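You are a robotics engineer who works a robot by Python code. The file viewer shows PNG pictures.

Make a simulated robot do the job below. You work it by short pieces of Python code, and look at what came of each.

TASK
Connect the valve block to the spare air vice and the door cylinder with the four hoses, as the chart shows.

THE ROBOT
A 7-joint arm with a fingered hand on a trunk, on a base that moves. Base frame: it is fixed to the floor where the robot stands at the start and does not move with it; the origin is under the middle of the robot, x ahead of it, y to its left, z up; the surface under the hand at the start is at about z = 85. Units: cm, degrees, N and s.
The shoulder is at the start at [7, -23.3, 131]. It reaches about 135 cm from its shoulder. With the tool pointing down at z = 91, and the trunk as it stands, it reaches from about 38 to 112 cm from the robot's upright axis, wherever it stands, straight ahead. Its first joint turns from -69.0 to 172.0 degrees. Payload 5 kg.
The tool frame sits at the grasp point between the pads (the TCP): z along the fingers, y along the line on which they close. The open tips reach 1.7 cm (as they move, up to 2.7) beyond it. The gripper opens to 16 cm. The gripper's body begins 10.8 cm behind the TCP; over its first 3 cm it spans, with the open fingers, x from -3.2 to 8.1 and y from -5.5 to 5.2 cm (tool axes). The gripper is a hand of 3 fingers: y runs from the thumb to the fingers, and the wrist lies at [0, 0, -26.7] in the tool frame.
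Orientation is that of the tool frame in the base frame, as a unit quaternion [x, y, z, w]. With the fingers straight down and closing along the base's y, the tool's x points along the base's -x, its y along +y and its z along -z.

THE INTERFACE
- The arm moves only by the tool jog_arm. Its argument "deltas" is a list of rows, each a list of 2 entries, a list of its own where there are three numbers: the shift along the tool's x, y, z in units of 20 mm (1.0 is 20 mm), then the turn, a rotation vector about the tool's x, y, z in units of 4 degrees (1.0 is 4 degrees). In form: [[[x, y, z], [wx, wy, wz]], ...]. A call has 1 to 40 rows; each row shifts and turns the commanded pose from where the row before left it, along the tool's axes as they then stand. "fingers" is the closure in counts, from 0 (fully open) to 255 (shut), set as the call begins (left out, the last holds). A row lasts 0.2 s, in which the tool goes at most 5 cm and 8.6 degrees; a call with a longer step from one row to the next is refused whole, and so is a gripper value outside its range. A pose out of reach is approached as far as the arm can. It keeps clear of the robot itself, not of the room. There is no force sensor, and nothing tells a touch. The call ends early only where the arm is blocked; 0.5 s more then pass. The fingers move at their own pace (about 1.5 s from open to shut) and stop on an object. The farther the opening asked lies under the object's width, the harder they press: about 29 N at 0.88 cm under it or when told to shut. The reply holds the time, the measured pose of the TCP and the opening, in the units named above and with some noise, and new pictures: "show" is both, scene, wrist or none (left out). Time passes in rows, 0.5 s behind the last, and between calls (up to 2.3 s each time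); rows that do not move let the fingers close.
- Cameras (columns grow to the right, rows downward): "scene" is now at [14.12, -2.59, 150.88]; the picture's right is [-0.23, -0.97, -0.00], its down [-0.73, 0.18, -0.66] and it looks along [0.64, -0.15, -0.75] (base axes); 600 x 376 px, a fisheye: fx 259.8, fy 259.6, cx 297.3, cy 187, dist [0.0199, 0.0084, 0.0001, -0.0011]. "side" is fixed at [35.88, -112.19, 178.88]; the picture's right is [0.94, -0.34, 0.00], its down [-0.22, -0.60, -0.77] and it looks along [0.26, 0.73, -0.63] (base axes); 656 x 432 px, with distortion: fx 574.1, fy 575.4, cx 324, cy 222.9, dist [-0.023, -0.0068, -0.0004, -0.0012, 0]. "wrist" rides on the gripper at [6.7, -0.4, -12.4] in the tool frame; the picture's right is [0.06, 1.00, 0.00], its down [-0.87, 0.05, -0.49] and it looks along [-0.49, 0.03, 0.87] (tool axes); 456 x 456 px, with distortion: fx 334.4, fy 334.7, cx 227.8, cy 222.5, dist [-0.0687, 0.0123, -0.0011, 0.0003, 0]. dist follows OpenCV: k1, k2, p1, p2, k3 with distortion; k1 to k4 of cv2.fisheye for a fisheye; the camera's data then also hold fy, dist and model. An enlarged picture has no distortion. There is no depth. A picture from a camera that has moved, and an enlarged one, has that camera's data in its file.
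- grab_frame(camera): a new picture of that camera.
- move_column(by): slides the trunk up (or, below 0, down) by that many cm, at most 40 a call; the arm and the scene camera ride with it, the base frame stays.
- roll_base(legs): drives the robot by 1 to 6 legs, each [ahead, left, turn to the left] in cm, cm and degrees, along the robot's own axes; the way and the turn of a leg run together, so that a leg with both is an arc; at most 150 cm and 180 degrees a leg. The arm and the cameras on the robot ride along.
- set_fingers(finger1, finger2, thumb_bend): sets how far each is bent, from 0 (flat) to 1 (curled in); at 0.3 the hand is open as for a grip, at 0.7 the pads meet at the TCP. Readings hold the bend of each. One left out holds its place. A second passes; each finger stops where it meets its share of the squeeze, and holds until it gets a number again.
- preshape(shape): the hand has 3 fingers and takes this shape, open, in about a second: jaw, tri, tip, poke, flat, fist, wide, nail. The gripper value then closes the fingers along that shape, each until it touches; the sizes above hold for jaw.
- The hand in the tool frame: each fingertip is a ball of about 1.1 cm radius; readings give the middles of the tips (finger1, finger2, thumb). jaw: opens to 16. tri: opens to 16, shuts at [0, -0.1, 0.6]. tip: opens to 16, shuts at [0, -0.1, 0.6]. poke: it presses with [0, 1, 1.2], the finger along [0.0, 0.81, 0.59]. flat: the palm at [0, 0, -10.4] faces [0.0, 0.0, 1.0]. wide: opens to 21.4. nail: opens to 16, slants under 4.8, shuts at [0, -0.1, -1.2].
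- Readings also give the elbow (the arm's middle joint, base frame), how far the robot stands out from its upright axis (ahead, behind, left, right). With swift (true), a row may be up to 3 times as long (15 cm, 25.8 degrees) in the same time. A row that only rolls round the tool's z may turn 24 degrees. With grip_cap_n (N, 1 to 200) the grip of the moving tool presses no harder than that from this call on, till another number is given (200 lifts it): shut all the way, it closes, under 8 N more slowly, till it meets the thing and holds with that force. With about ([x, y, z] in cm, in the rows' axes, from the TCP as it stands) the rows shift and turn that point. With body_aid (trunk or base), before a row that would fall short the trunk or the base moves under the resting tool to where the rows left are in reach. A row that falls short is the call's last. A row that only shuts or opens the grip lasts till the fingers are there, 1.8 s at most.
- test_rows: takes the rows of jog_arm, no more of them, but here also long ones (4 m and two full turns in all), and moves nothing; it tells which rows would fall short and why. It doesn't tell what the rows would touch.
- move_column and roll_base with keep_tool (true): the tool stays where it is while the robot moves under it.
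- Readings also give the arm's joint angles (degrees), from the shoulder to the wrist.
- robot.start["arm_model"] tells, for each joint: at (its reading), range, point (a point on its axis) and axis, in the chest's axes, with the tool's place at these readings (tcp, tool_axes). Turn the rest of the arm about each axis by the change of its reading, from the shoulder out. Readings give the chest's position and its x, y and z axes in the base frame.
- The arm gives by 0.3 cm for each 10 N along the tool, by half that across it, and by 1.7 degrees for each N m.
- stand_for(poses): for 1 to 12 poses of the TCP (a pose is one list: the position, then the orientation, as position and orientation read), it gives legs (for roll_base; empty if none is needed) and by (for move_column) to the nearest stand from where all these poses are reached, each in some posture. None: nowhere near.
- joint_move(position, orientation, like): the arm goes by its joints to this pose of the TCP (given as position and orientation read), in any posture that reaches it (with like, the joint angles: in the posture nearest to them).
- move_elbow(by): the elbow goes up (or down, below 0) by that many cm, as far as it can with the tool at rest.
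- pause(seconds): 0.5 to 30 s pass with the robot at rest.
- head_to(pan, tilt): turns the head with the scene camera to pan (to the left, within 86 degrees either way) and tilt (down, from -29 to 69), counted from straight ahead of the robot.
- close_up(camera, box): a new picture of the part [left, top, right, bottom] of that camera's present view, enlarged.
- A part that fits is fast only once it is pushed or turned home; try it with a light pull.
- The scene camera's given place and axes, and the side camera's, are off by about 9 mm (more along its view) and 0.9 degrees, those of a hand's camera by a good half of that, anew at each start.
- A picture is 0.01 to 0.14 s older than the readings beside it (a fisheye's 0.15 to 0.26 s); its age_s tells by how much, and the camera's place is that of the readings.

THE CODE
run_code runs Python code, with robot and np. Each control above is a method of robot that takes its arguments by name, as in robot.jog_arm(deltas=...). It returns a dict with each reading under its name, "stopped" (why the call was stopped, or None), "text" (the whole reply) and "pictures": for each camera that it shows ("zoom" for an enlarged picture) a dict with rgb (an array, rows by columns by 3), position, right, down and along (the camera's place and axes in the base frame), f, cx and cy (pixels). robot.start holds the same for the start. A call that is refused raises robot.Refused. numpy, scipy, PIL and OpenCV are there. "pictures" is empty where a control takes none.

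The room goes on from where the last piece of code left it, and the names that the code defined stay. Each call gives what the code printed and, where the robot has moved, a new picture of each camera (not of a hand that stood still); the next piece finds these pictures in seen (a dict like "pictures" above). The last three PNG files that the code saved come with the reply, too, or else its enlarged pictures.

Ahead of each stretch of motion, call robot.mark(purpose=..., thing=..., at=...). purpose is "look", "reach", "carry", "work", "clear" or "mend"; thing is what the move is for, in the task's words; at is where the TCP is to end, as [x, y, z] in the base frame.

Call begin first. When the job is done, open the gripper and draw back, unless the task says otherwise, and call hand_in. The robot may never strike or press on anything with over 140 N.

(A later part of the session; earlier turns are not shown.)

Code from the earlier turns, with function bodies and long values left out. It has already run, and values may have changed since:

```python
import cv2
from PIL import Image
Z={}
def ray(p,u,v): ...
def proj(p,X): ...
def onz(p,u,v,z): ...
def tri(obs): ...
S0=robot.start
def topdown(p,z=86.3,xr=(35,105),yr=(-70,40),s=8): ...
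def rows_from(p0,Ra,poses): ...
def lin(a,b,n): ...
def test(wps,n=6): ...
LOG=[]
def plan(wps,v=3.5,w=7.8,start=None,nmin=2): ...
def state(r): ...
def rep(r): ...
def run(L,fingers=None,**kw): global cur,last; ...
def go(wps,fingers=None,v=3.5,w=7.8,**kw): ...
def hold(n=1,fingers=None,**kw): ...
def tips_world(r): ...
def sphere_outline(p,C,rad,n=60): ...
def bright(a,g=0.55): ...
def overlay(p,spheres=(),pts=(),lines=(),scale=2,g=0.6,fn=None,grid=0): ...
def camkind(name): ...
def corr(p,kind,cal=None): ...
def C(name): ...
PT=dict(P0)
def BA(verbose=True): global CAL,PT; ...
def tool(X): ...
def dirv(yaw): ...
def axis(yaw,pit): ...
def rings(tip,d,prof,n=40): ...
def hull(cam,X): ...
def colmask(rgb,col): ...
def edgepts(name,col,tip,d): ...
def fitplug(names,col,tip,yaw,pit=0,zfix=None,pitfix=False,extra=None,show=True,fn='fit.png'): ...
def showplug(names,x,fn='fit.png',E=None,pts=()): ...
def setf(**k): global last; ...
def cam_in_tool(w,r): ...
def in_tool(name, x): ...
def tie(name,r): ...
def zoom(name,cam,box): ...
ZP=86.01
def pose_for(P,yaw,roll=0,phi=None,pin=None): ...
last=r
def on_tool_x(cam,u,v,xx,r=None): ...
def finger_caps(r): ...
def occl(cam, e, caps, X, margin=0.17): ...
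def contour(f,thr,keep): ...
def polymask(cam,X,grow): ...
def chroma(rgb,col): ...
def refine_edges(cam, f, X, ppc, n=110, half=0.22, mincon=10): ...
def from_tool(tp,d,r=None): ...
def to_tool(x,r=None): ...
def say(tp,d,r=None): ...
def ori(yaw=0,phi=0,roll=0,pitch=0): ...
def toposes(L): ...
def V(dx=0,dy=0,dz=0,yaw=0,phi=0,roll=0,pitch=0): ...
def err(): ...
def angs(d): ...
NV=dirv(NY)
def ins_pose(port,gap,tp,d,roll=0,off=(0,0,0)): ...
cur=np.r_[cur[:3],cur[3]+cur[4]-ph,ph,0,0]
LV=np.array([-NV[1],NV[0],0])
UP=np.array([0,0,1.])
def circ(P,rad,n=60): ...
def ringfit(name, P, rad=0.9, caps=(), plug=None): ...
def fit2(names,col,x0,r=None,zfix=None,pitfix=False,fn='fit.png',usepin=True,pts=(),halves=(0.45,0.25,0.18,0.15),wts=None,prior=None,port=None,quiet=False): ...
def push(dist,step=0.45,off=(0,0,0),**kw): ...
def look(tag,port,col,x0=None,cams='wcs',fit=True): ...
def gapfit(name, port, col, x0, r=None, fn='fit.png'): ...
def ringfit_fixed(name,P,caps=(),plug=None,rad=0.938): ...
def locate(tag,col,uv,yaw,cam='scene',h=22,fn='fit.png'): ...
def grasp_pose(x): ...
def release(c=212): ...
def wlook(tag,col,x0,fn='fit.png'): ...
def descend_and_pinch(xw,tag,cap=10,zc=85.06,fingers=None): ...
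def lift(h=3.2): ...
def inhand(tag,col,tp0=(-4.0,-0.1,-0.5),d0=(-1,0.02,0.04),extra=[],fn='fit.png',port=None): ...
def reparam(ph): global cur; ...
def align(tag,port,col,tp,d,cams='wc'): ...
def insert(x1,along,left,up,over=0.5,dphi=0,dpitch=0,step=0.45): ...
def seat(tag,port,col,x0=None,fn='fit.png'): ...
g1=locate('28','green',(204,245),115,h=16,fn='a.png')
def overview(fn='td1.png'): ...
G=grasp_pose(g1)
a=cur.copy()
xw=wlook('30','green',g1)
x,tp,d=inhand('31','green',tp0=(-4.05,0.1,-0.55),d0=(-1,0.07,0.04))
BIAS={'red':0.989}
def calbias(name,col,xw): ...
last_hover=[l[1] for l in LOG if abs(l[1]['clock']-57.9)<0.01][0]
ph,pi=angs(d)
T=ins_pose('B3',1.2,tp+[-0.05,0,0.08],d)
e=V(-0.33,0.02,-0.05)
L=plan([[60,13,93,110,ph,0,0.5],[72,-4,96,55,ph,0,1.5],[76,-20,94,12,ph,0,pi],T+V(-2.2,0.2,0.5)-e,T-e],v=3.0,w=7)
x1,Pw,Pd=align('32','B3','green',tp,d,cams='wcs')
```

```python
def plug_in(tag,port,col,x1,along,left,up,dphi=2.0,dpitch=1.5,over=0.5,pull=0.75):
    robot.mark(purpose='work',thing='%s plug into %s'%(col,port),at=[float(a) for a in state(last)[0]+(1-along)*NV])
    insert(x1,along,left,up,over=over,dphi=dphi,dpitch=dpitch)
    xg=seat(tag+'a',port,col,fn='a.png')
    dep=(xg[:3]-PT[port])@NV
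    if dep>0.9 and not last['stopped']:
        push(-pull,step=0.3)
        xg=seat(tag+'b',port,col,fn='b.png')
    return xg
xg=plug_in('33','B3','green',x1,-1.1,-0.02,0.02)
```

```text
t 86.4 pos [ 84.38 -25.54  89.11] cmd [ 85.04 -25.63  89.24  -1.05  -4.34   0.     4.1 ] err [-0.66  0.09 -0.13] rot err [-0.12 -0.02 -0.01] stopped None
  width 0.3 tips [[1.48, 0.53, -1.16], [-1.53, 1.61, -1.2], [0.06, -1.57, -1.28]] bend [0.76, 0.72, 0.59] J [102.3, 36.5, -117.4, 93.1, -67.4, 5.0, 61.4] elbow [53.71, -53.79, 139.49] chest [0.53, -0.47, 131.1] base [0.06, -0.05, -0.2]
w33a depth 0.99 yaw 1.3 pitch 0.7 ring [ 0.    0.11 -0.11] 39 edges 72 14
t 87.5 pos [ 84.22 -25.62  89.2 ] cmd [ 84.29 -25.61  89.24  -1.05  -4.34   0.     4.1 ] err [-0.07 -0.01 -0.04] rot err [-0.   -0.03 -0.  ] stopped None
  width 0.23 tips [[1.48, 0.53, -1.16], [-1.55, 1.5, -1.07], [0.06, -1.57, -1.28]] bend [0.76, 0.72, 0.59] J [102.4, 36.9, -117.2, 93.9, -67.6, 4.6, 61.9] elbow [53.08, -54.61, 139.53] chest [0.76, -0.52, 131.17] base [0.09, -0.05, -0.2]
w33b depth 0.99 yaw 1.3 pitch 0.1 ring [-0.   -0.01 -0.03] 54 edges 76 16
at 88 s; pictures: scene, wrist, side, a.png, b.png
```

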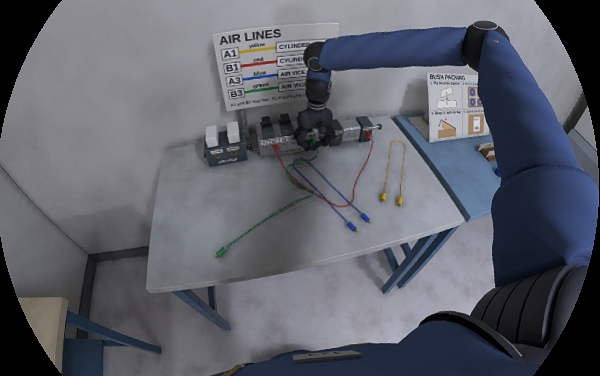

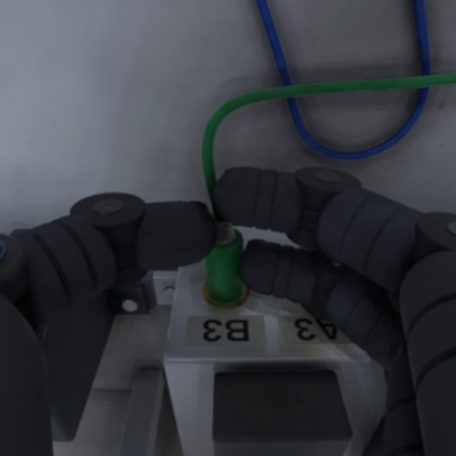

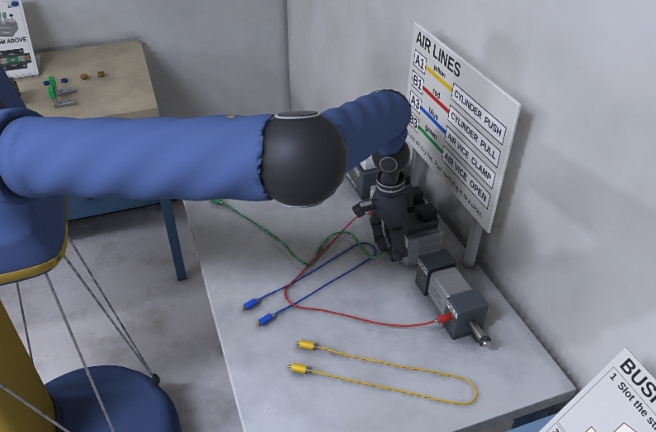

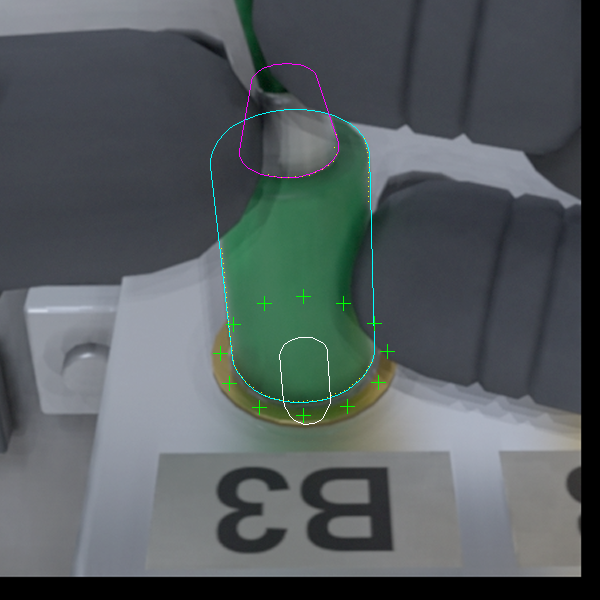

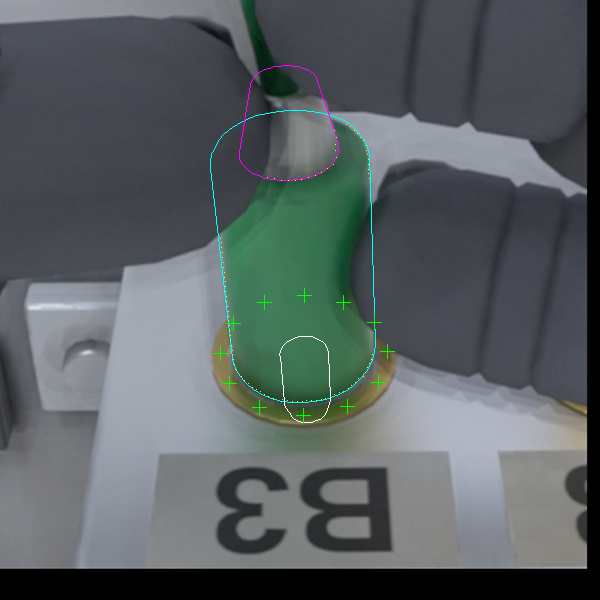

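```python
g2=locate('34','green',(221,253),130,h=16,fn='a.png')
robot.mark(purpose='clear',thing='green plug in B3',at=[82.5,-25.6,94])
release(215)
G=grasp_pose(g2);print(G)
e=V(-0.25,0.05,-0.1)
a=cur.copy()
L=plan([a+V(-0.7,0,2.5),a+V(-4,2,7,yaw=8),G-e+V(3,-3,8,yaw=-12),G-e+V(0,0,3.2)],v=3.8,w=7.8);print(len(L))
robot.mark(purpose='reach',thing='green hose, second plug',at=[float(a) for a in G[:3]])
r=run(L)
xw=wlook('35','green',g2)
```

```text
fit [ 50.1   13.03  86.01 126.15  -0.01] sd [0.02 0.02 0.01 0.48 0.1 ] n [(95, 34, 0)] rms 0.03
t 88.7 pos [ 84.02 -25.62  89.24] cmd [ 84.29 -25.61  89.24  -1.05  -4.34   0.     4.1 ] err [-0.27 -0.01  0.  ] rot err [-0.12 -0.02 -0.01] stopped None
  width 2.44 tips [[1.5, 2.3, -1.25], [-1.5, 2.44, -1.27], [0.01, -2.54, -1.42]] bend [0.69, 0.69, 0.54] J [102.4, 36.9, -117.2, 94.0, -67.6, 4.7, 61.9] elbow [53.35, -54.38, 139.66] chest [0.66, -0.54, 131.14] base [0.07, -0.05, -0.2]
[ 52.53   9.89  85.21 126.15  10.     0.     0.  ]
22
t 93.6 pos [52.79  9.68 88.28] cmd [ 52.78   9.84  88.51 126.15  10.     0.     0.  ] err [ 0.01 -0.16 -0.23] rot err [ 0.32 -0.13  0.05] stopped None
  width 2.45 tips [[1.5, 2.3, -1.25], [-1.5, 2.44, -1.27], [0.01, -2.54, -1.42]] bend [0.69, 0.69, 0.54] J [106.3, 6.7, -116.2, 121.4, -61.2, 1.5, -24.7] elbow [61.3, -26.5, 145.21] chest [0.61, -0.26, 130.71] base [0.07, -0.05, -0.2]
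fit [ 50.16  13.19  86.01 126.48  -0.02] sd [0.02 0.02 0.01 0.46 0.1 ] n [(94, 20, 20)] rms 0.017
at 94 s; pictures: scene, wrist, side, a.png, fit.png
```

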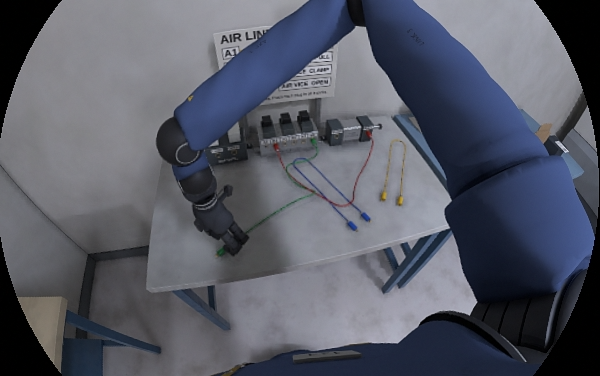

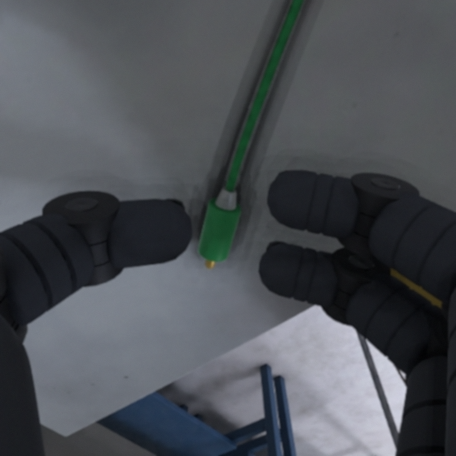

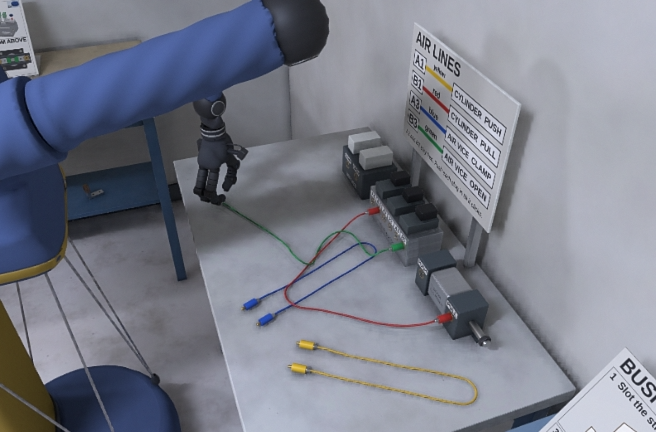

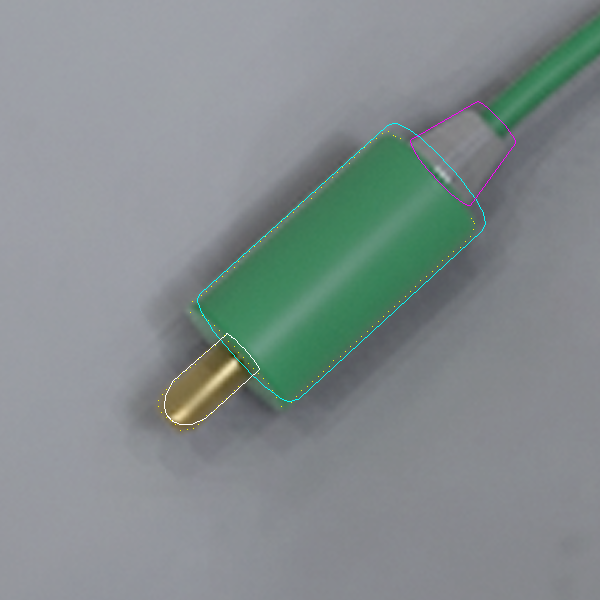

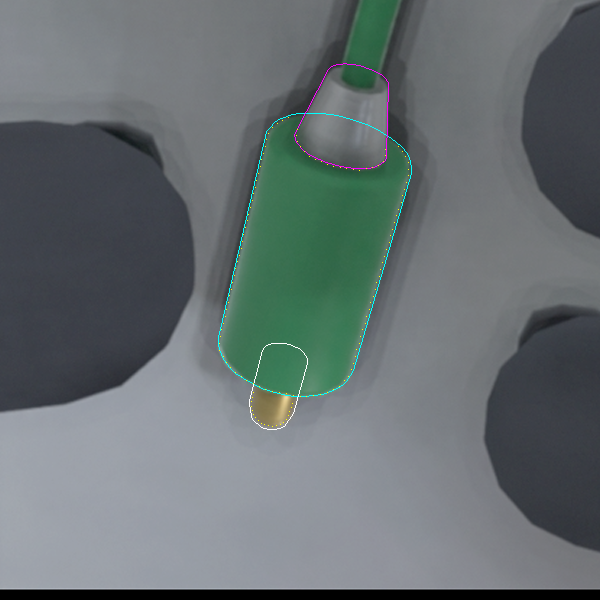

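```python
BIAS.update(red=0.988,green=0.98,blue=0.989,yellow=0.989)
def inhand(tag,col,tp0=(-4.05,0.2,-0.7),d0=(-1,0.1,0.04),fn='fit.png'):
    zoom('w'+tag,'wrist',[150,175,300,335])
    x=fit2(['w'+tag],col,from_tool(np.array(tp0),np.array(d0)/np.linalg.norm(d0)),last,fn=fn,halves=(0.6,0.4,0.25,0.18,0.15))
    o=C('w'+tag)['position'];x[:3]=o+(x[:3]-o)*BIAS[col]
    tp,d=to_tool(x);say(tp,d);return x,tp,d
def align(tag,port,col,tp,d,cams='wcs'):
    zoom('w'+tag,'wrist',[145,185,305,365])
    x0=from_tool(tp,d);caps=finger_caps(last)
    _,Pr,rad,n,sd=ringfit('w'+tag,PT[port],caps=caps,plug=x0)
    _,Pf,_,n2,_=ringfit_fixed('w'+tag,Pr,caps,x0)
    Pw=Pf+0.03*NV
    print('ring',Pr-PT[port],'rad %.3f'%rad,n,'outer',Pw-PT[port],n2)
    x1=fit2(['w'+tag],col,x0,last,pts=[Pw],port=Pw,fn='a.png')
    o=C('w'+tag)['position'];x1[:3]=o+(x1[:3]-o)*BIAS[col];say(*to_tool(x1))
    names=['w'+tag];P=PT[port]-3*NV
    if 's' in cams:
        q=proj(corr(S0['pictures']['side'],'side'),P)[0];zoom('s'+tag,'side',[q[0]-30,q[1]-22,q[0]+30,q[1]+22]);names.append('s'+tag)
    if 'c' in cams:
        q=proj(corr(S0['pictures']['scene'],'scene'),P)[0];zoom('c'+tag,'scene',[q[0]-22,q[1]-22,q[0]+22,q[1]+22]);names.append('c'+tag)
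    showplug(names,x1,'fit.png',pts=[Pw])
    rel=x1[:3]-Pw;print('tip rel port: along %.2f left %.2f up %.2f'%(rel@NV,rel@LV,rel[2]))
    Pd=o+(Pw-o)*0.938/rad;rel2=x1[:3]-Pd;print('by ring size:  along %.2f left %.2f up %.2f'%(rel2@NV,rel2@LV,rel2[2]))
    return x1,Pw,Pd
TP0=np.array([-4.06,0.26,-0.68]);D0=axis(0,0)*0+np.array([-np.cos(np.radians(6.5)),np.sin(np.radians(6.5)),0.045]);D0/=np.linalg.norm(D0)
def grip_ok(tp,d): return np.linalg.norm(tp-TP0)<0.5 and abs(angs(d)[0]+6.5)<7 and abs(angs(d)[1])<8
def carry(port,via,roll=0,v=3.0):
    ph,pi=angs(D0);reparam(ph)
    T=ins_pose(port,1.3,TP0,D0,roll=roll);e=V(-0.28,0.02,-0.05)
    a=cur.copy();L0=[a+V(0,0,0.7),a+V(0,0,1.6)]
    W=[np.r_[w[:4],ph,w[4],w[5]] for w in via]
    L=plan([a+V(0,0,3.5)]+W+[T+V(-2.2,0.1,0.5)-e,T-e],v=v,w=7.3,start=L0[-1]);print(len(L)+2,'rows')
    return run(L0+L)
descend_and_pinch(xw,'36',fingers=222,zc=85.12)
x,tp,d=inhand('36','green',fn='b.png')
if grip_ok(tp,d):
    robot.mark(purpose='carry',thing='green hose, second plug to AIR VICE OPEN',at=[84.8,3.6,89.3])
    carry('OPEN',[[58,10,92,115,0,0.5],[70,7,93,50,0,2],[77,4.5,91.5,8,0,2.5]])
    x1,Pw,Pd=align('37','OPEN','green',TP0,D0)
```

```text
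t 95.0 pos [52.38 10.24 84.96] cmd [ 52.6   10.22  85.12 126.48  10.     0.     0.  ] err [-0.22  0.02 -0.16] rot err [0.19 0.17 0.19] stopped None
  width 2.03 tips [[1.51, 2.13, -1.04], [-1.58, 2.13, -1.28], [-0.08, -2.25, -1.3]] bend [0.7, 0.7, 0.56] J [103.5, 5.7, -117.7, 120.1, -60.5, -1.0, -25.7] elbow [62.14, -25.54, 142.28] chest [0.61, -0.25, 130.71] base [0.07, -0.05, -0.2]
t 96.1 pos [52.4  10.19 85.13] cmd [ 52.6   10.22  85.12 126.48  10.     0.     0.  ] err [-0.2  -0.03  0.01] rot err [0.19 0.17 0.08] stopped None
  width 0.56 tips [[1.5, 0.78, -1.13], [-1.54, 1.54, -1.06], [0.03, -1.83, -1.36]] bend [0.75, 0.72, 0.57] J [103.6, 5.7, -117.6, 120.1, -60.6, -1.0, -25.7] elbow [62.14, -25.65, 142.34] chest [0.62, -0.24, 130.71] base [0.07, -0.05, -0.2]
fit [ 49.48  12.88  85.79 140.53  -0.2 ] sd [0.08 0.08 0.11 0.53 1.21] n [(51, 15, 16)] rms 0.011
tip [-3.77  0.05 -0.86] phi -4.0 pitch(up) -0.5 s f1,f2,T [4.21 1.12 2.92] dist [1.12 1.66 1.67]
26 rows
t 102.3 pos [82.67  3.62 89.27] cmd [82.8   3.62 89.31 -1.05 -6.5   0.    2.58] err [-0.13 -0.   -0.04] rot err [-0.13 -0.17 -0.02] stopped None
  width 0.26 tips [[1.51, 0.64, -1.15], [-1.54, 1.47, -1.08], [0.02, -1.64, -1.33]] bend [0.76, 0.72, 0.59] J [99.9, 12.6, -113.0, 86.7, -69.1, 7.8, 81.8] elbow [61.89, -32.12, 139.43] chest [0.71, -0.2, 131.14] base [0.07, -0.05, -0.2]
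ring [ 0.    0.19 -0.04] rad 0.942 79 outer [ 0.    0.19 -0.02] 108
fit [86.6   3.15 89.86 -4.94 -1.44] sd [0.15 0.03 0.13 0.64 1.3 ] n [(45, 12, 12)] rms 0.011
tip [-3.78  0.04 -0.62] phi -2.6 pitch(up) -4.2 s f1,f2,T [4.28 1.2  2.92] dist [0.85 1.56 1.56]
tip rel port: along -1.45 left -0.39 up -0.03
by ring size:  along -1.40 left -0.39 up -0.07
at 102 s; pictures: scene, wrist, side, b.png, a.png, fit.png
```

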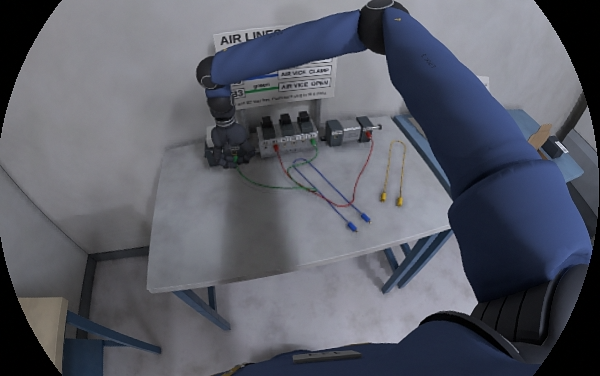

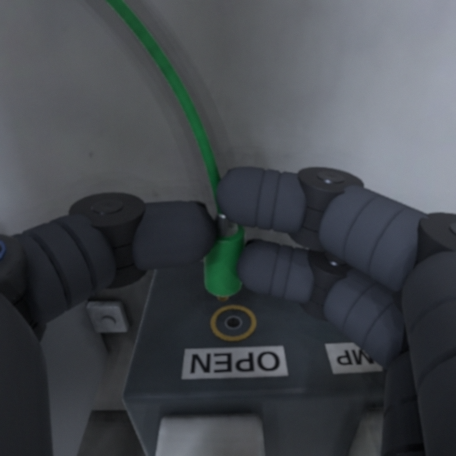

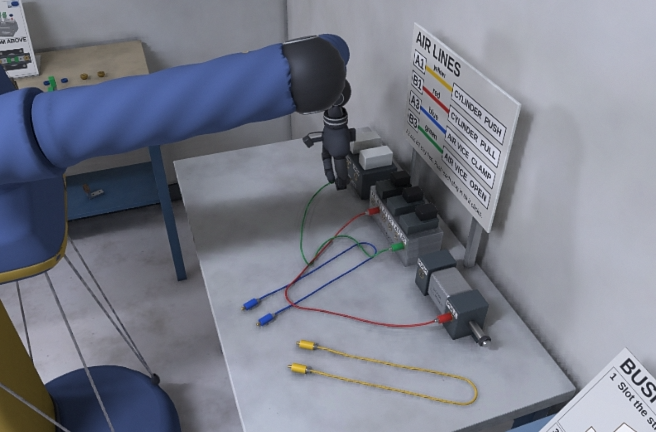

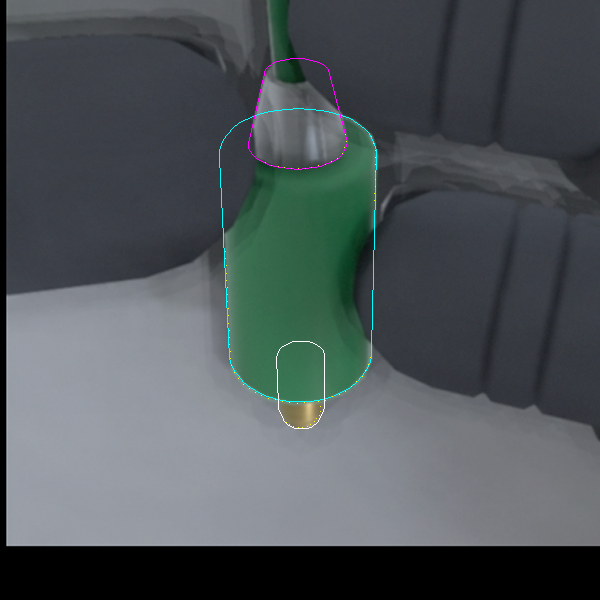

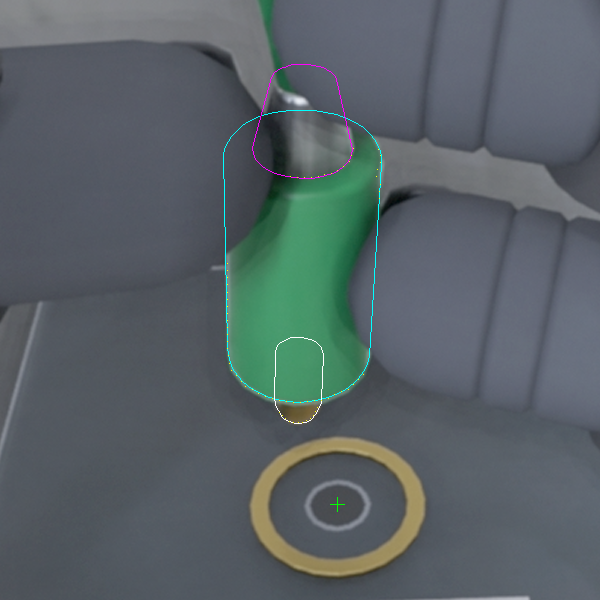

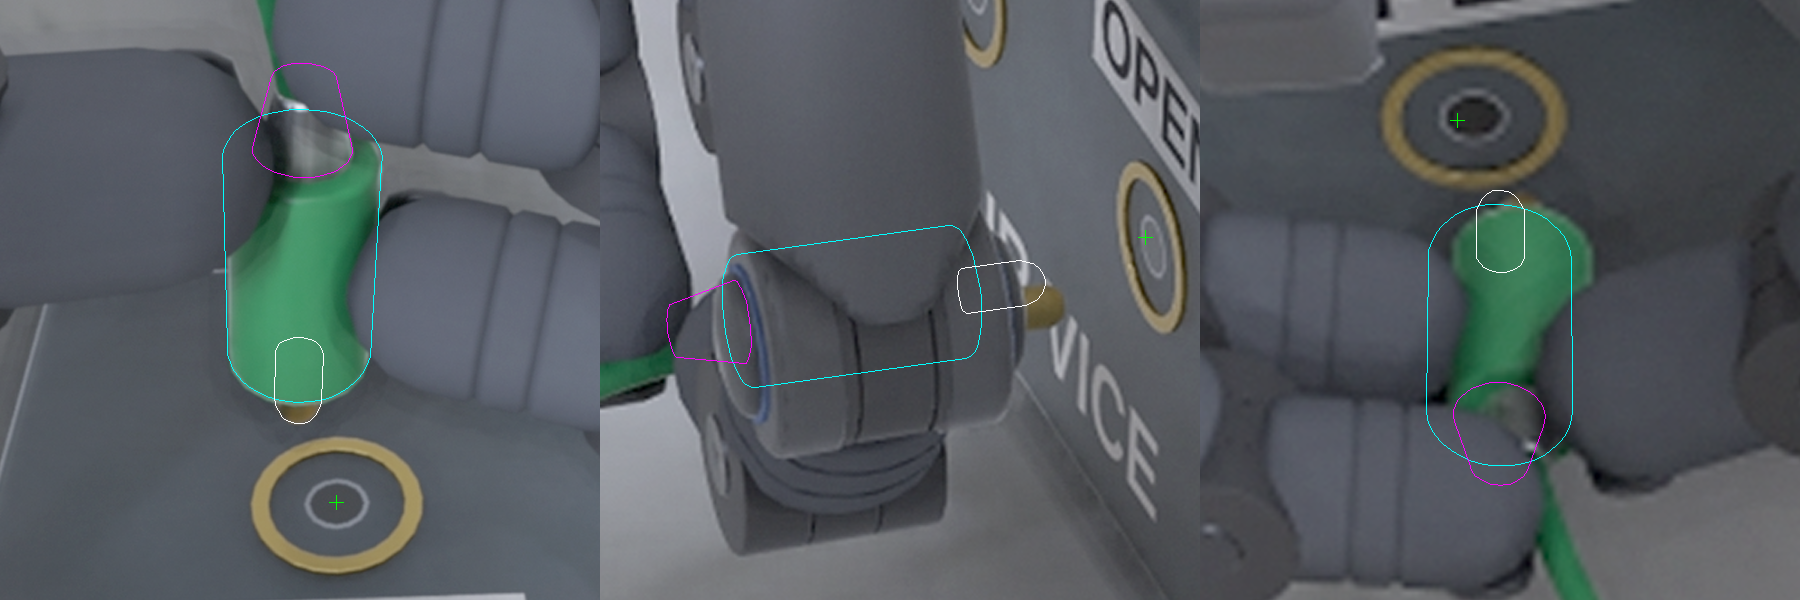

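```python
def joint(tag,port,col,x1,Pw,cams='sc'):
    names=['w'+tag];caps=finger_caps(last)
    for c in cams:
        n=c+tag
        try:
            _,Pc,rad,k,sd=ringfit(n,PT[port],caps=caps,plug=x1)
        except Exception as ex:
            print(n,'no ring',ex);continue
        print(n,'ring',Pc-PT[port],'rad %.3f'%rad,k,'sd %.3f'%sd)
        if k<25 or abs(rad-0.938)>0.04: continue
        q=dict(Z[n]);q['position']=np.array(q['position'])+(Pw+0.0*NV-Pc);Z[n+'x']=q;names.append(n+'x')
    o=C('w'+tag)['position'];best=None
    # depth along the wrist camera's ray: the side view's pin decides it where it shows
    if 's'+tag+'x' in names:
        cam=C('s'+tag+'x');f=chroma(cam['rgb'],'brass');ppc=cam['f']/np.linalg.norm(Pw-cam['position']);sc=[]
        ks=np.linspace(0.97,1.03,61);d=axis(*x1[3:])
        for k in ks:
            t=o+(x1[:3]-o)*k;c0=proj(cam,t-0.27*d)[0];u=proj(cam,t+d)[0]-proj(cam,t)[0];a0=np.arctan2(u[1],u[0]);an=a0+np.linspace(-1.6,1.6,25)
            dv=np.stack([np.cos(an),np.sin(an)],1);g=lambda rr:cv2.remap(f,*[(c0+rr*ppc*dv)[:,i].astype(np.float32)[None] for i in (0,1)],cv2.INTER_LINEAR)
            sc.append(float((g(0.2)-g(0.31)).mean()))
        k=ks[int(np.argmax(sc))];print('side pin: factor %.3f score %.1f'%(k,max(sc)))
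        if max(sc)>8: best=x1.copy();best[:3]=o+(x1[:3]-o)*k
    xj=fit2(names,col,best if best is not None else x1,last,pts=[Pw],port=Pw,fn='fit.png',halves=(0.25,0.18,0.15))
    for nm,xx in [('side-pin',best),('joint',xj)]:
        if xx is not None:
            rel=xx[:3]-Pw;print(nm,'tip rel port: along %.2f left %.2f up %.2f'%(rel@NV,rel@LV,rel[2]),'yaw %.1f pitch %.1f'%tuple(xx[3:]))
    say(*to_tool(xj))
    return xj,best
xj,xs=joint('37','OPEN','green',x1,Pw)
```

```text
s37 ring [-0.   -0.01 -0.02] rad 0.937 90 sd 0.006
c37 ring [ 0.    0.   -0.02] rad 0.937 85 sd 0.003
side pin: factor 1.019 score 24.2
fit [86.58  3.15 89.83 -4.79 -2.03] sd [0.02 0.02 0.02 0.54 0.61] n [(44, 12, 12), (0, 25, 0), (33, 7, 9)] rms 0.019
side-pin tip rel port: along -1.25 left -0.40 up -0.23 yaw -4.9 pitch -1.4
joint tip rel port: along -1.27 left -0.40 up -0.27 yaw -4.8 pitch -2.0
tip [-3.96  0.05 -0.37] phi -2.8 pitch(up) -4.8 s f1,f2,T [4.48 1.4  3.12] dist [0.91 1.61 1.62]
at 102 s; pictures: fit.png
```

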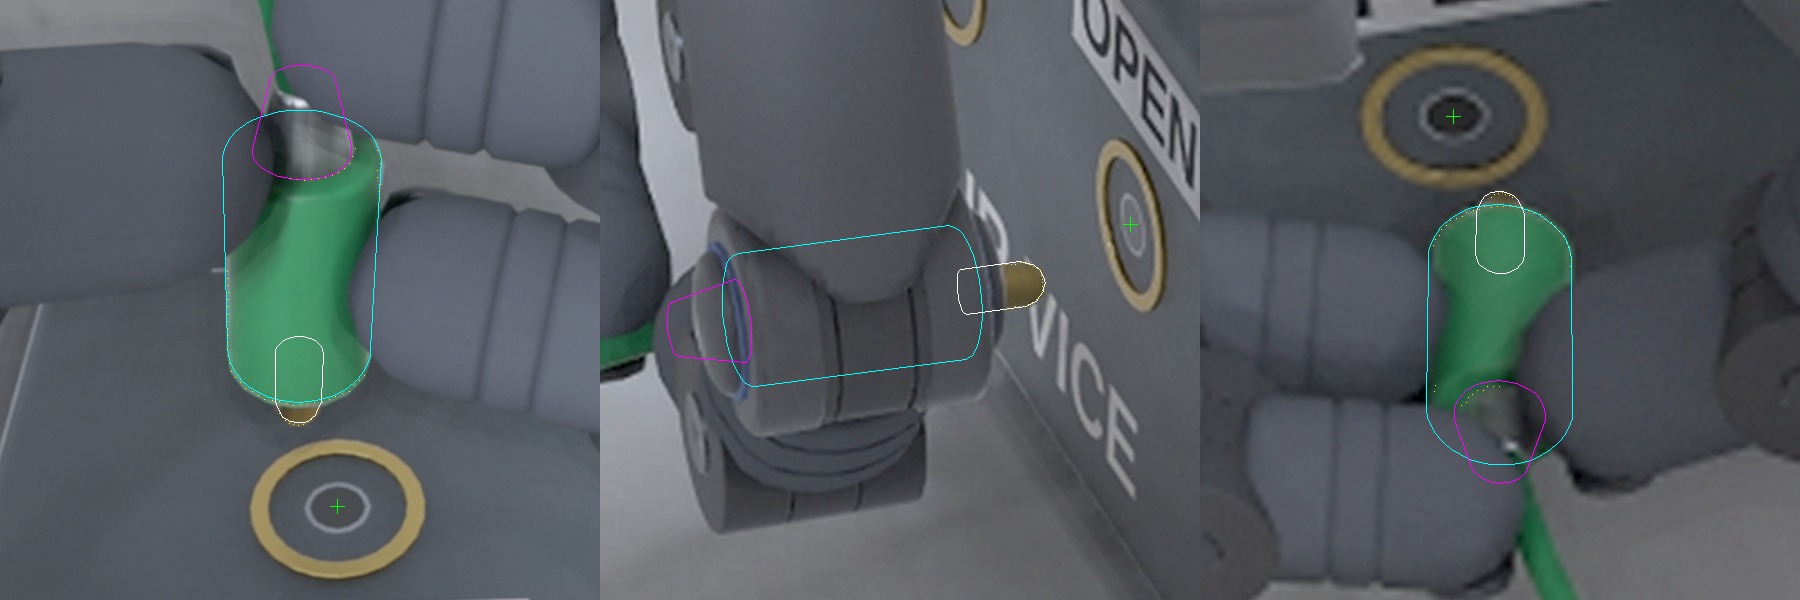

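```python
def insert(x1,along,left,up,over=0.5,dphi=0,dpitch=0,step=0.42):
    tpn,dn=to_tool(x1);a=cur.copy();Ra=ori(*a[3:])
    ph,pi=angs(dn);pre=V(phi=ph-a[4],pitch=pi-a[6])
    print('pre-rotation',pre[4],pre[6])
    tot=-along+1.0+over;L=[]
    s_list=list(np.linspace(0,-along+0.6,max(2,int(np.ceil((-along+0.6)/step)))+1)[1:])+list(np.linspace(-along+0.6,tot,4)[1:])
    for i,s in enumerate(s_list):
        k=np.clip((s+along-0.3)/0.7,0,1)
        b=a+pre+V(phi=dphi*k,pitch=dpitch*k)
        depth=np.clip(s+along,0,1.0);piv=tpn-dn*depth
        want=a[:3]+Ra.apply(tpn)+NV*(s-depth)-LV*left-UP*up
        b[:3]=want-ori(*b[3:]).apply(piv);L.append(b)
    return run(L)
xg=plug_in('38','OPEN','green',xj,-1.26,-0.40,-0.24,dphi=1.5,dpitch=1.0)
```

```text
pre-rotation 3.728874253955477 2.20041848321813
t 104.4 pos [85.01  3.77 89.38] cmd [85.58  3.64 89.35 -1.05 -1.27  0.    5.78] err [-0.57  0.13  0.03] rot err [ 0.33 -0.07  0.04] stopped None
  width 0.23 tips [[1.49, 0.49, -1.15], [-1.54, 1.41, -1.08], [0.02, -1.64, -1.33]] bend [0.76, 0.73, 0.59] J [100.1, 12.2, -113.9, 85.5, -67.3, 5.6, 75.9] elbow [62.03, -31.83, 139.31] chest [0.63, -0.18, 131.12] base [0.06, -0.05, -0.2]
w38a depth 0.88 yaw -2.3 pitch 0.8 ring [0.   0.17 0.12] 52 edges 59 14
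at 104 s; pictures: scene, wrist, side, a.png
```

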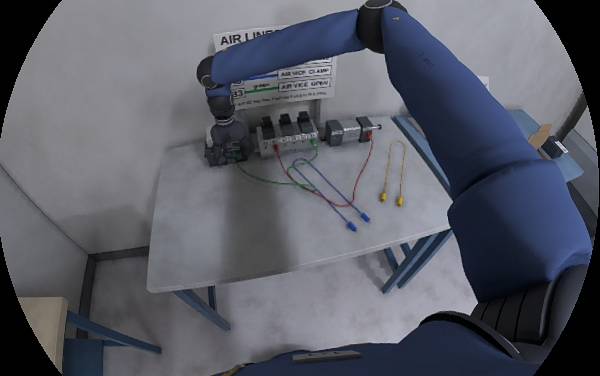

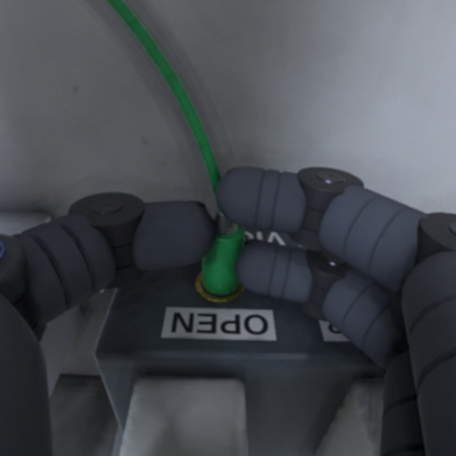

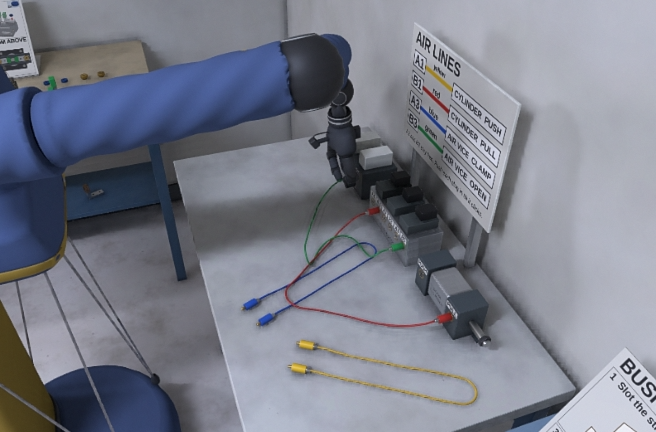

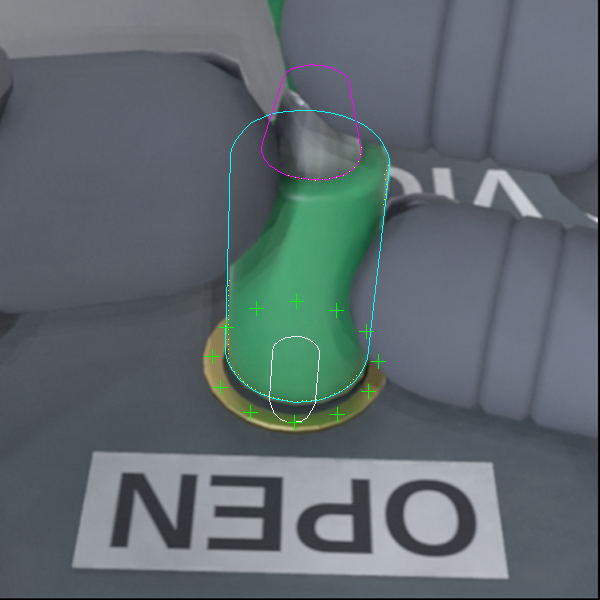

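```python
push(0.3,step=0.15)
xg=seat('39a','OPEN','green',fn='a.png')
if (xg[:3]-PT['OPEN'])@NV>0.95:
    push(-0.85,step=0.3);xg=seat('39b','OPEN','green',fn='b.png')
```

```text
t 105.1 pos [85.12  3.77 89.35] cmd [85.88  3.63 89.35 -1.05 -1.27  0.    5.78] err [-0.76  0.14  0.  ] rot err [ 0.33 -0.07  0.04] stopped None
  width 0.24 tips [[1.49, 0.49, -1.15], [-1.54, 1.41, -1.08], [0.02, -1.64, -1.33]] bend [0.76, 0.73, 0.59] J [100.1, 12.1, -113.9, 85.1, -67.3, 5.8, 75.5] elbow [62.03, -31.83, 139.31] chest [0.52, -0.26, 131.16] base [0.07, -0.05, -0.2]
w39a depth 1.01 yaw -1.1 pitch -0.0 ring [ 0.    0.23 -0.02] 28 edges 59 14
t 105.9 pos [84.94  3.67 89.39] cmd [85.03  3.65 89.35 -1.05 -1.27  0.    5.78] err [-0.09  0.02  0.04] rot err [ 0.44 -0.2   0.05] stopped None
  width 0.22 tips [[1.49, 0.49, -1.15], [-1.54, 1.41, -1.08], [0.02, -1.64, -1.33]] bend [0.76, 0.73, 0.59] J [100.1, 12.4, -113.7, 85.8, -67.4, 5.4, 76.0] elbow [62.07, -31.97, 139.61] chest [0.74, -0.3, 131.24] base [0.08, -0.05, -0.2]
w39b depth 1.02 yaw -0.8 pitch 0.6 ring [ 0.    0.14 -0.06] 36 edges 62 14
at 106 s; pictures: scene, wrist, side, a.png, b.png
```

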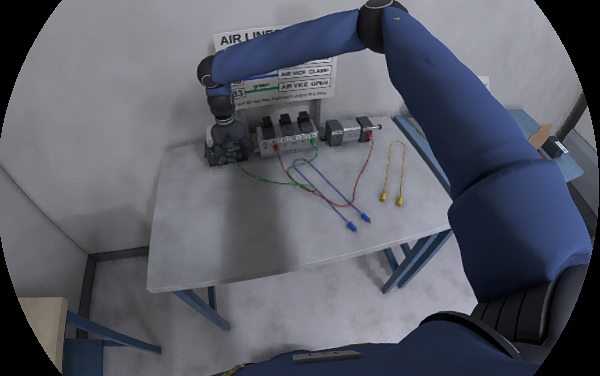

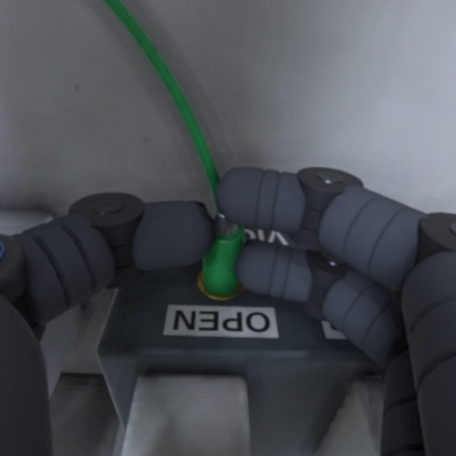

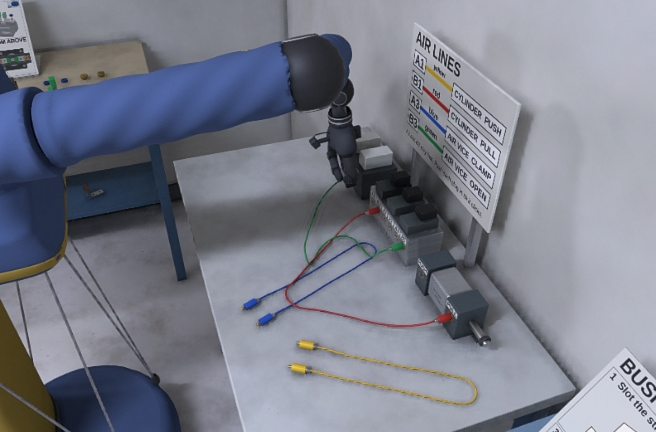

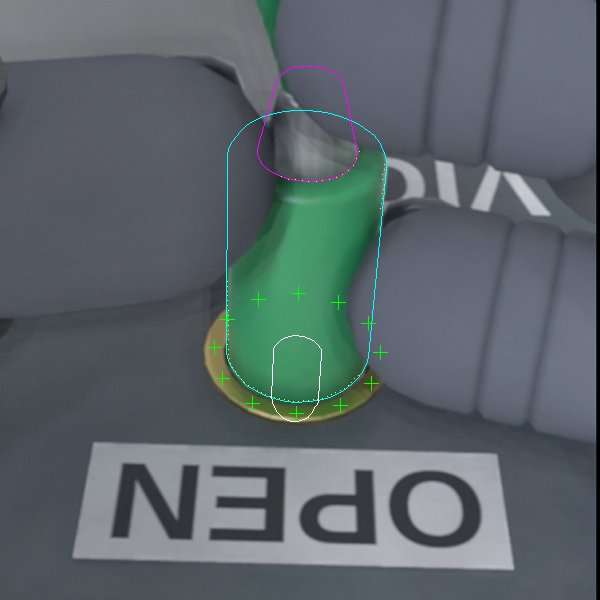

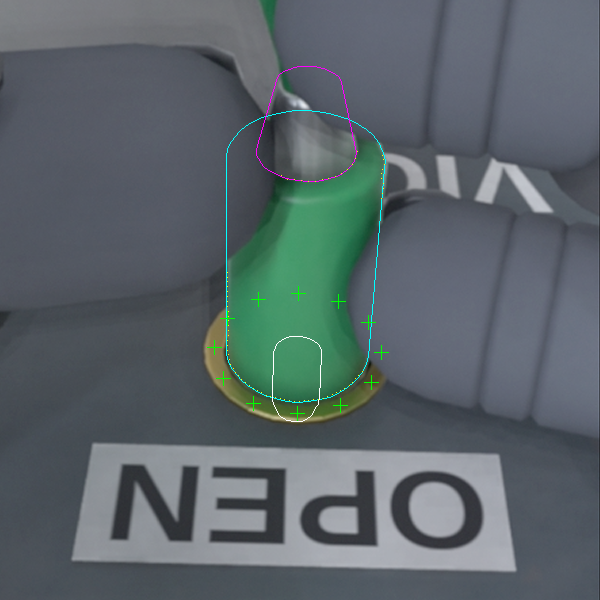

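```python
b1=locate('40','blue',(351,226),200,h=14,fn='a.png')
b2=locate('41','blue',(365,217),200,h=14,fn=None)
overview()
zoom('s41','side',[270,190,420,330]);Image.fromarray(bright(Z['s41']['rgb'],0.8)).save('b.png')
```

```text
fit [ 48.29 -28.29  86.01 199.73   0.01] sd [0.02 0.02 0.01 0.46 0.1 ] n [(90, 30, 0)] rms 0.022
fit [ 50.2  -33.53  86.01 199.68   0.01] sd [0.02 0.02 0.01 0.47 0.1 ] n [(87, 30, 0)] rms 0.023
at 106 s; pictures: a.png, td1.png, b.png
```

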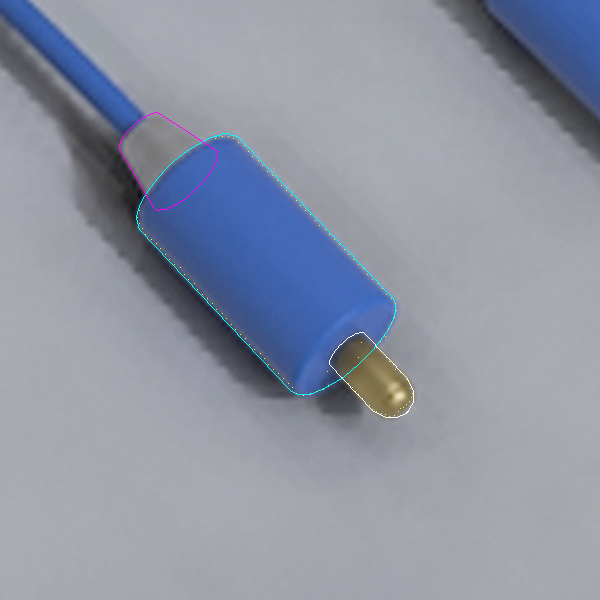

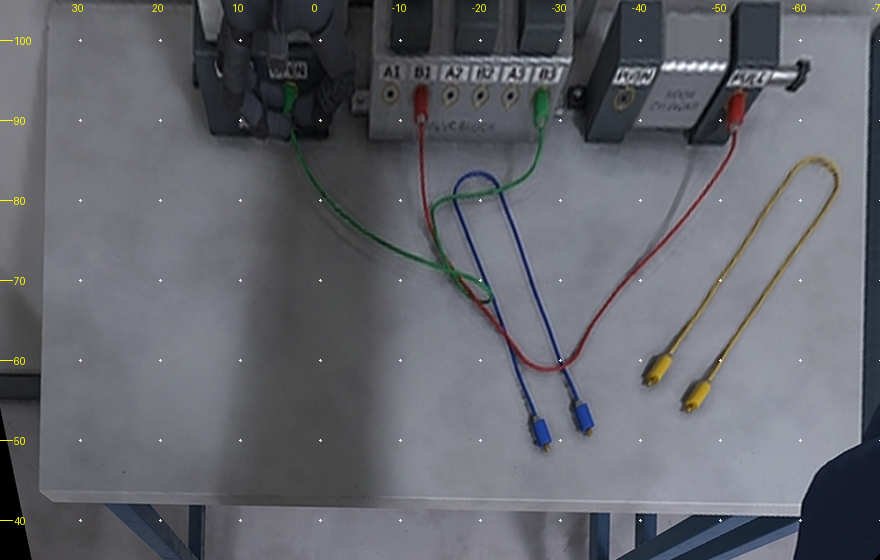

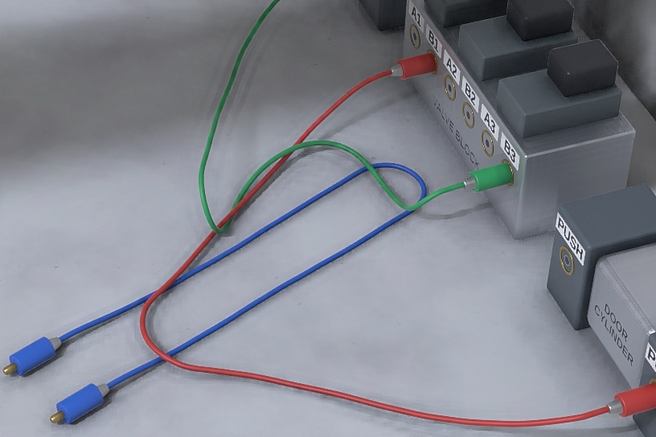

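```python
robot.mark(purpose='clear',thing='green plug in AIR VICE OPEN',at=[82.5,3.6,94])
release(215)
G=grasp_pose(b1);print(G)
e=V(-0.25,0.05,-0.1)
a=cur.copy()
L=plan([a+V(-0.7,0,2.5),a+V(-4,-1.5,7,yaw=12),G-e+V(3,2.5,8,yaw=-25),G-e+V(0,0,3.2)],v=3.8,w=8.2);print(len(L))
robot.mark(purpose='reach',thing='blue hose, first plug',at=[float(a) for a in G[:3]])
r=run(L)
xw=wlook('42','blue',b1)
last_hover=last;BIAS['blue']=calbias('w42','blue',xw)
```

```text
t 107.0 pos [84.93  3.71 89.27] cmd [85.03  3.65 89.35 -1.05 -1.27  0.    5.78] err [-0.1   0.06 -0.08] rot err [ 0.33 -0.08  0.04] stopped None
  width 2.44 tips [[1.51, 2.27, -1.12], [-1.44, 2.31, -1.2], [-0.02, -2.5, -1.31]] bend [0.69, 0.69, 0.54] J [100.1, 12.4, -113.7, 85.9, -67.4, 5.4, 76.0] elbow [62.05, -31.99, 139.45] chest [0.74, -0.3, 131.24] base [0.07, -0.05, -0.2]
[ 51.99 -26.84  85.21 199.73  10.     0.     0.  ]
29
t 113.0 pos [ 52.06 -26.88  88.44] cmd [ 52.24 -26.89  88.51 199.73  10.     0.     0.  ] err [-0.18  0.01 -0.07] rot err [ 0.03 -0.11  0.17] stopped None
  width 2.46 tips [[1.51, 2.27, -1.12], [-1.44, 2.31, -1.2], [-0.02, -2.5, -1.31]] bend [0.69, 0.69, 0.54] J [110.6, 50.2, -126.7, 135.9, -66.3, -5.5, -129.4] elbow [43.46, -64.63, 142.29] chest [0.47, -0.57, 130.85] base [0.07, -0.05, -0.2]
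fit [ 48.4  -28.3   86.01 200.09  -0.  ] sd [0.01 0.02 0.01 0.46 0.1 ] n [(94, 20, 19)] rms 0.016
depth factor 0.9818 pitch 0.6
at 113 s; pictures: scene, wrist, side, fit.png
```

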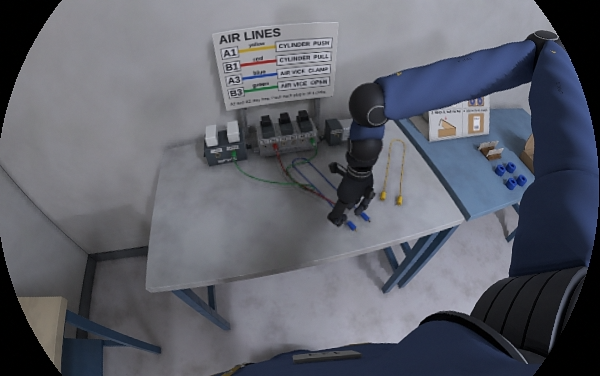

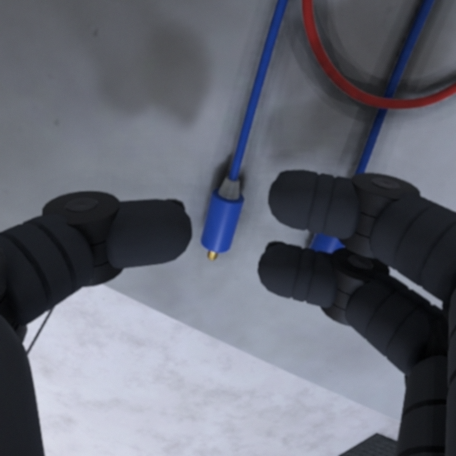

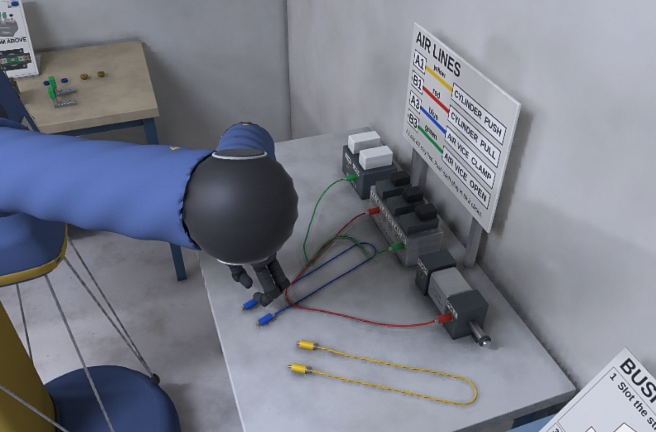

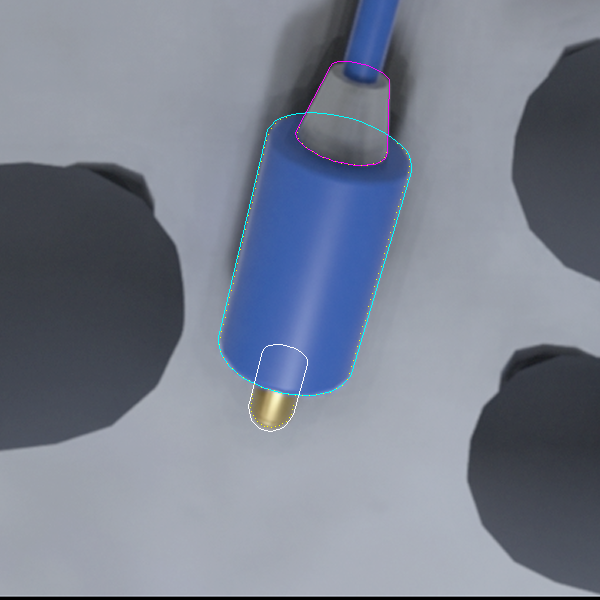

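```python
TP0=np.array([-4.05,0.2,-0.58]);D0=np.array([-np.cos(np.radians(5)),np.sin(np.radians(5)),0.06]);D0/=np.linalg.norm(D0)
descend_and_pinch(xw,'43',fingers=222,zc=85.08)
x,tp,d=inhand('43','blue',fn='b.png')
if grip_ok(tp,d):
    robot.mark(purpose='carry',thing='blue hose, first plug to A3',at=[84.4,-22.3,89.4])
    carry('A3',[[52,-24,94,175,0,0],[57,-18,99,110,-3,1],[67,-18,99,45,-12,2],[75.5,-21,95,5,-22,3]],roll=-24)
    x1,Pw,Pd=align('44','A3','blue',TP0,D0)
    xj,xs=joint('44','A3','blue',x1,Pw)
```

```text
t 114.5 pos [ 52.01 -26.77  85.34] cmd [ 52.27 -26.84  85.08 200.09  10.     0.     0.  ] err [-0.26  0.07  0.26] rot err [-0.11 -0.03  0.18] stopped None
  width 2.08 tips [[1.49, 2.01, -1.2], [-1.56, 1.86, -1.31], [0.0, -2.23, -1.46]] bend [0.7, 0.71, 0.55] J [104.7, 50.3, -124.4, 134.1, -67.1, -9.1, -130.9] elbow [44.78, -64.33, 138.66] chest [0.4, -0.55, 131.04] base [0.07, -0.05, -0.2]
t 115.6 pos [ 52.07 -26.83  85.15] cmd [ 52.27 -26.84  85.08 200.09  10.     0.     0.  ] err [-0.2   0.01  0.07] rot err [ 0.25 -0.05  0.04] stopped None
  width 0.7 tips [[1.51, 0.72, -1.14], [-1.46, 1.57, -1.26], [0.05, -1.87, -1.31]] bend [0.75, 0.72, 0.57] J [104.5, 50.5, -124.4, 134.0, -66.8, -9.1, -131.4] elbow [44.58, -64.5, 138.58] chest [0.44, -0.6, 131.03] base [0.07, -0.05, -0.2]
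fit [  48.47  -29.11   85.89 -143.66    0.41] sd [0.09 0.05 0.09 0.52 1.19] n [(61, 15, 16)] rms 0.015
tip [-4.06  0.15 -0.95] phi -6.2 pitch(up) 0.6 s f1,f2,T [4.48 1.43 3.3 ] dist [1.19 1.72 1.62]
37 rows
t 124.2 pos [ 82.13 -22.17  89.23] cmd [ 82.38 -22.42  89.35  -1.05  -5.   -24.     3.43] err [-0.25  0.25 -0.12] rot err [-0.16  0.06  0.02] stopped None
  width 0.0 tips [[1.51, 0.32, -1.19], [-1.5, 1.44, -1.06], [-0.02, -1.63, -1.26]] bend [0.77, 0.73, 0.59] J [109.7, 15.6, -134.1, 93.0, -73.4, 6.7, 76.4] elbow [59.52, -35.91, 146.92] chest [0.67, -0.37, 131.02] base [0.07, -0.05, -0.2]
ring [ 0.    0.17 -0.12] rad 0.945 80 outer [ 0.    0.18 -0.1 ] 109
fit [ 86.47 -22.14  89.88   1.34   0.62] sd [0.16 0.07 0.1  0.72 1.9 ] n [(51, 2, 12)] rms 0.011
tip [-4.18  0.2  -0.58] phi -6.9 pitch(up) -1.8 s f1,f2,T [4.65 1.52 3.37] dist [0.91 1.6  1.42]
tip rel port: along -1.15 left 0.04 up 0.04
by ring size:  along -1.05 left 0.01 up -0.03
s44 ring [ 0.    0.08 -0.08] rad 0.942 90 sd 0.006
c44 ring [-0.   -0.01 -0.02] rad 0.939 79 sd 0.003
side pin: factor 1.007 score 45.3
fit [ 86.34 -22.07  89.96   1.44  -0.53] sd [0.02 0.02 0.02 0.51 0.7 ] n [(50, 1, 12), (35, 26, 0), (41, 0, 3)] rms 0.02
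side-pin tip rel port: along -1.07 left 0.01 up -0.02 yaw 1.3 pitch 0.6
joint tip rel port: along -1.07 left 0.03 up -0.05 yaw 1.4 pitch -0.5
tip [-4.24  0.23 -0.49] phi -7.5 pitch(up) -2.8 s f1,f2,T [4.72 1.59 3.46] dist [0.94 1.62 1.41]
at 124 s; pictures: scene, wrist, side, b.png, a.png, fit.png
```

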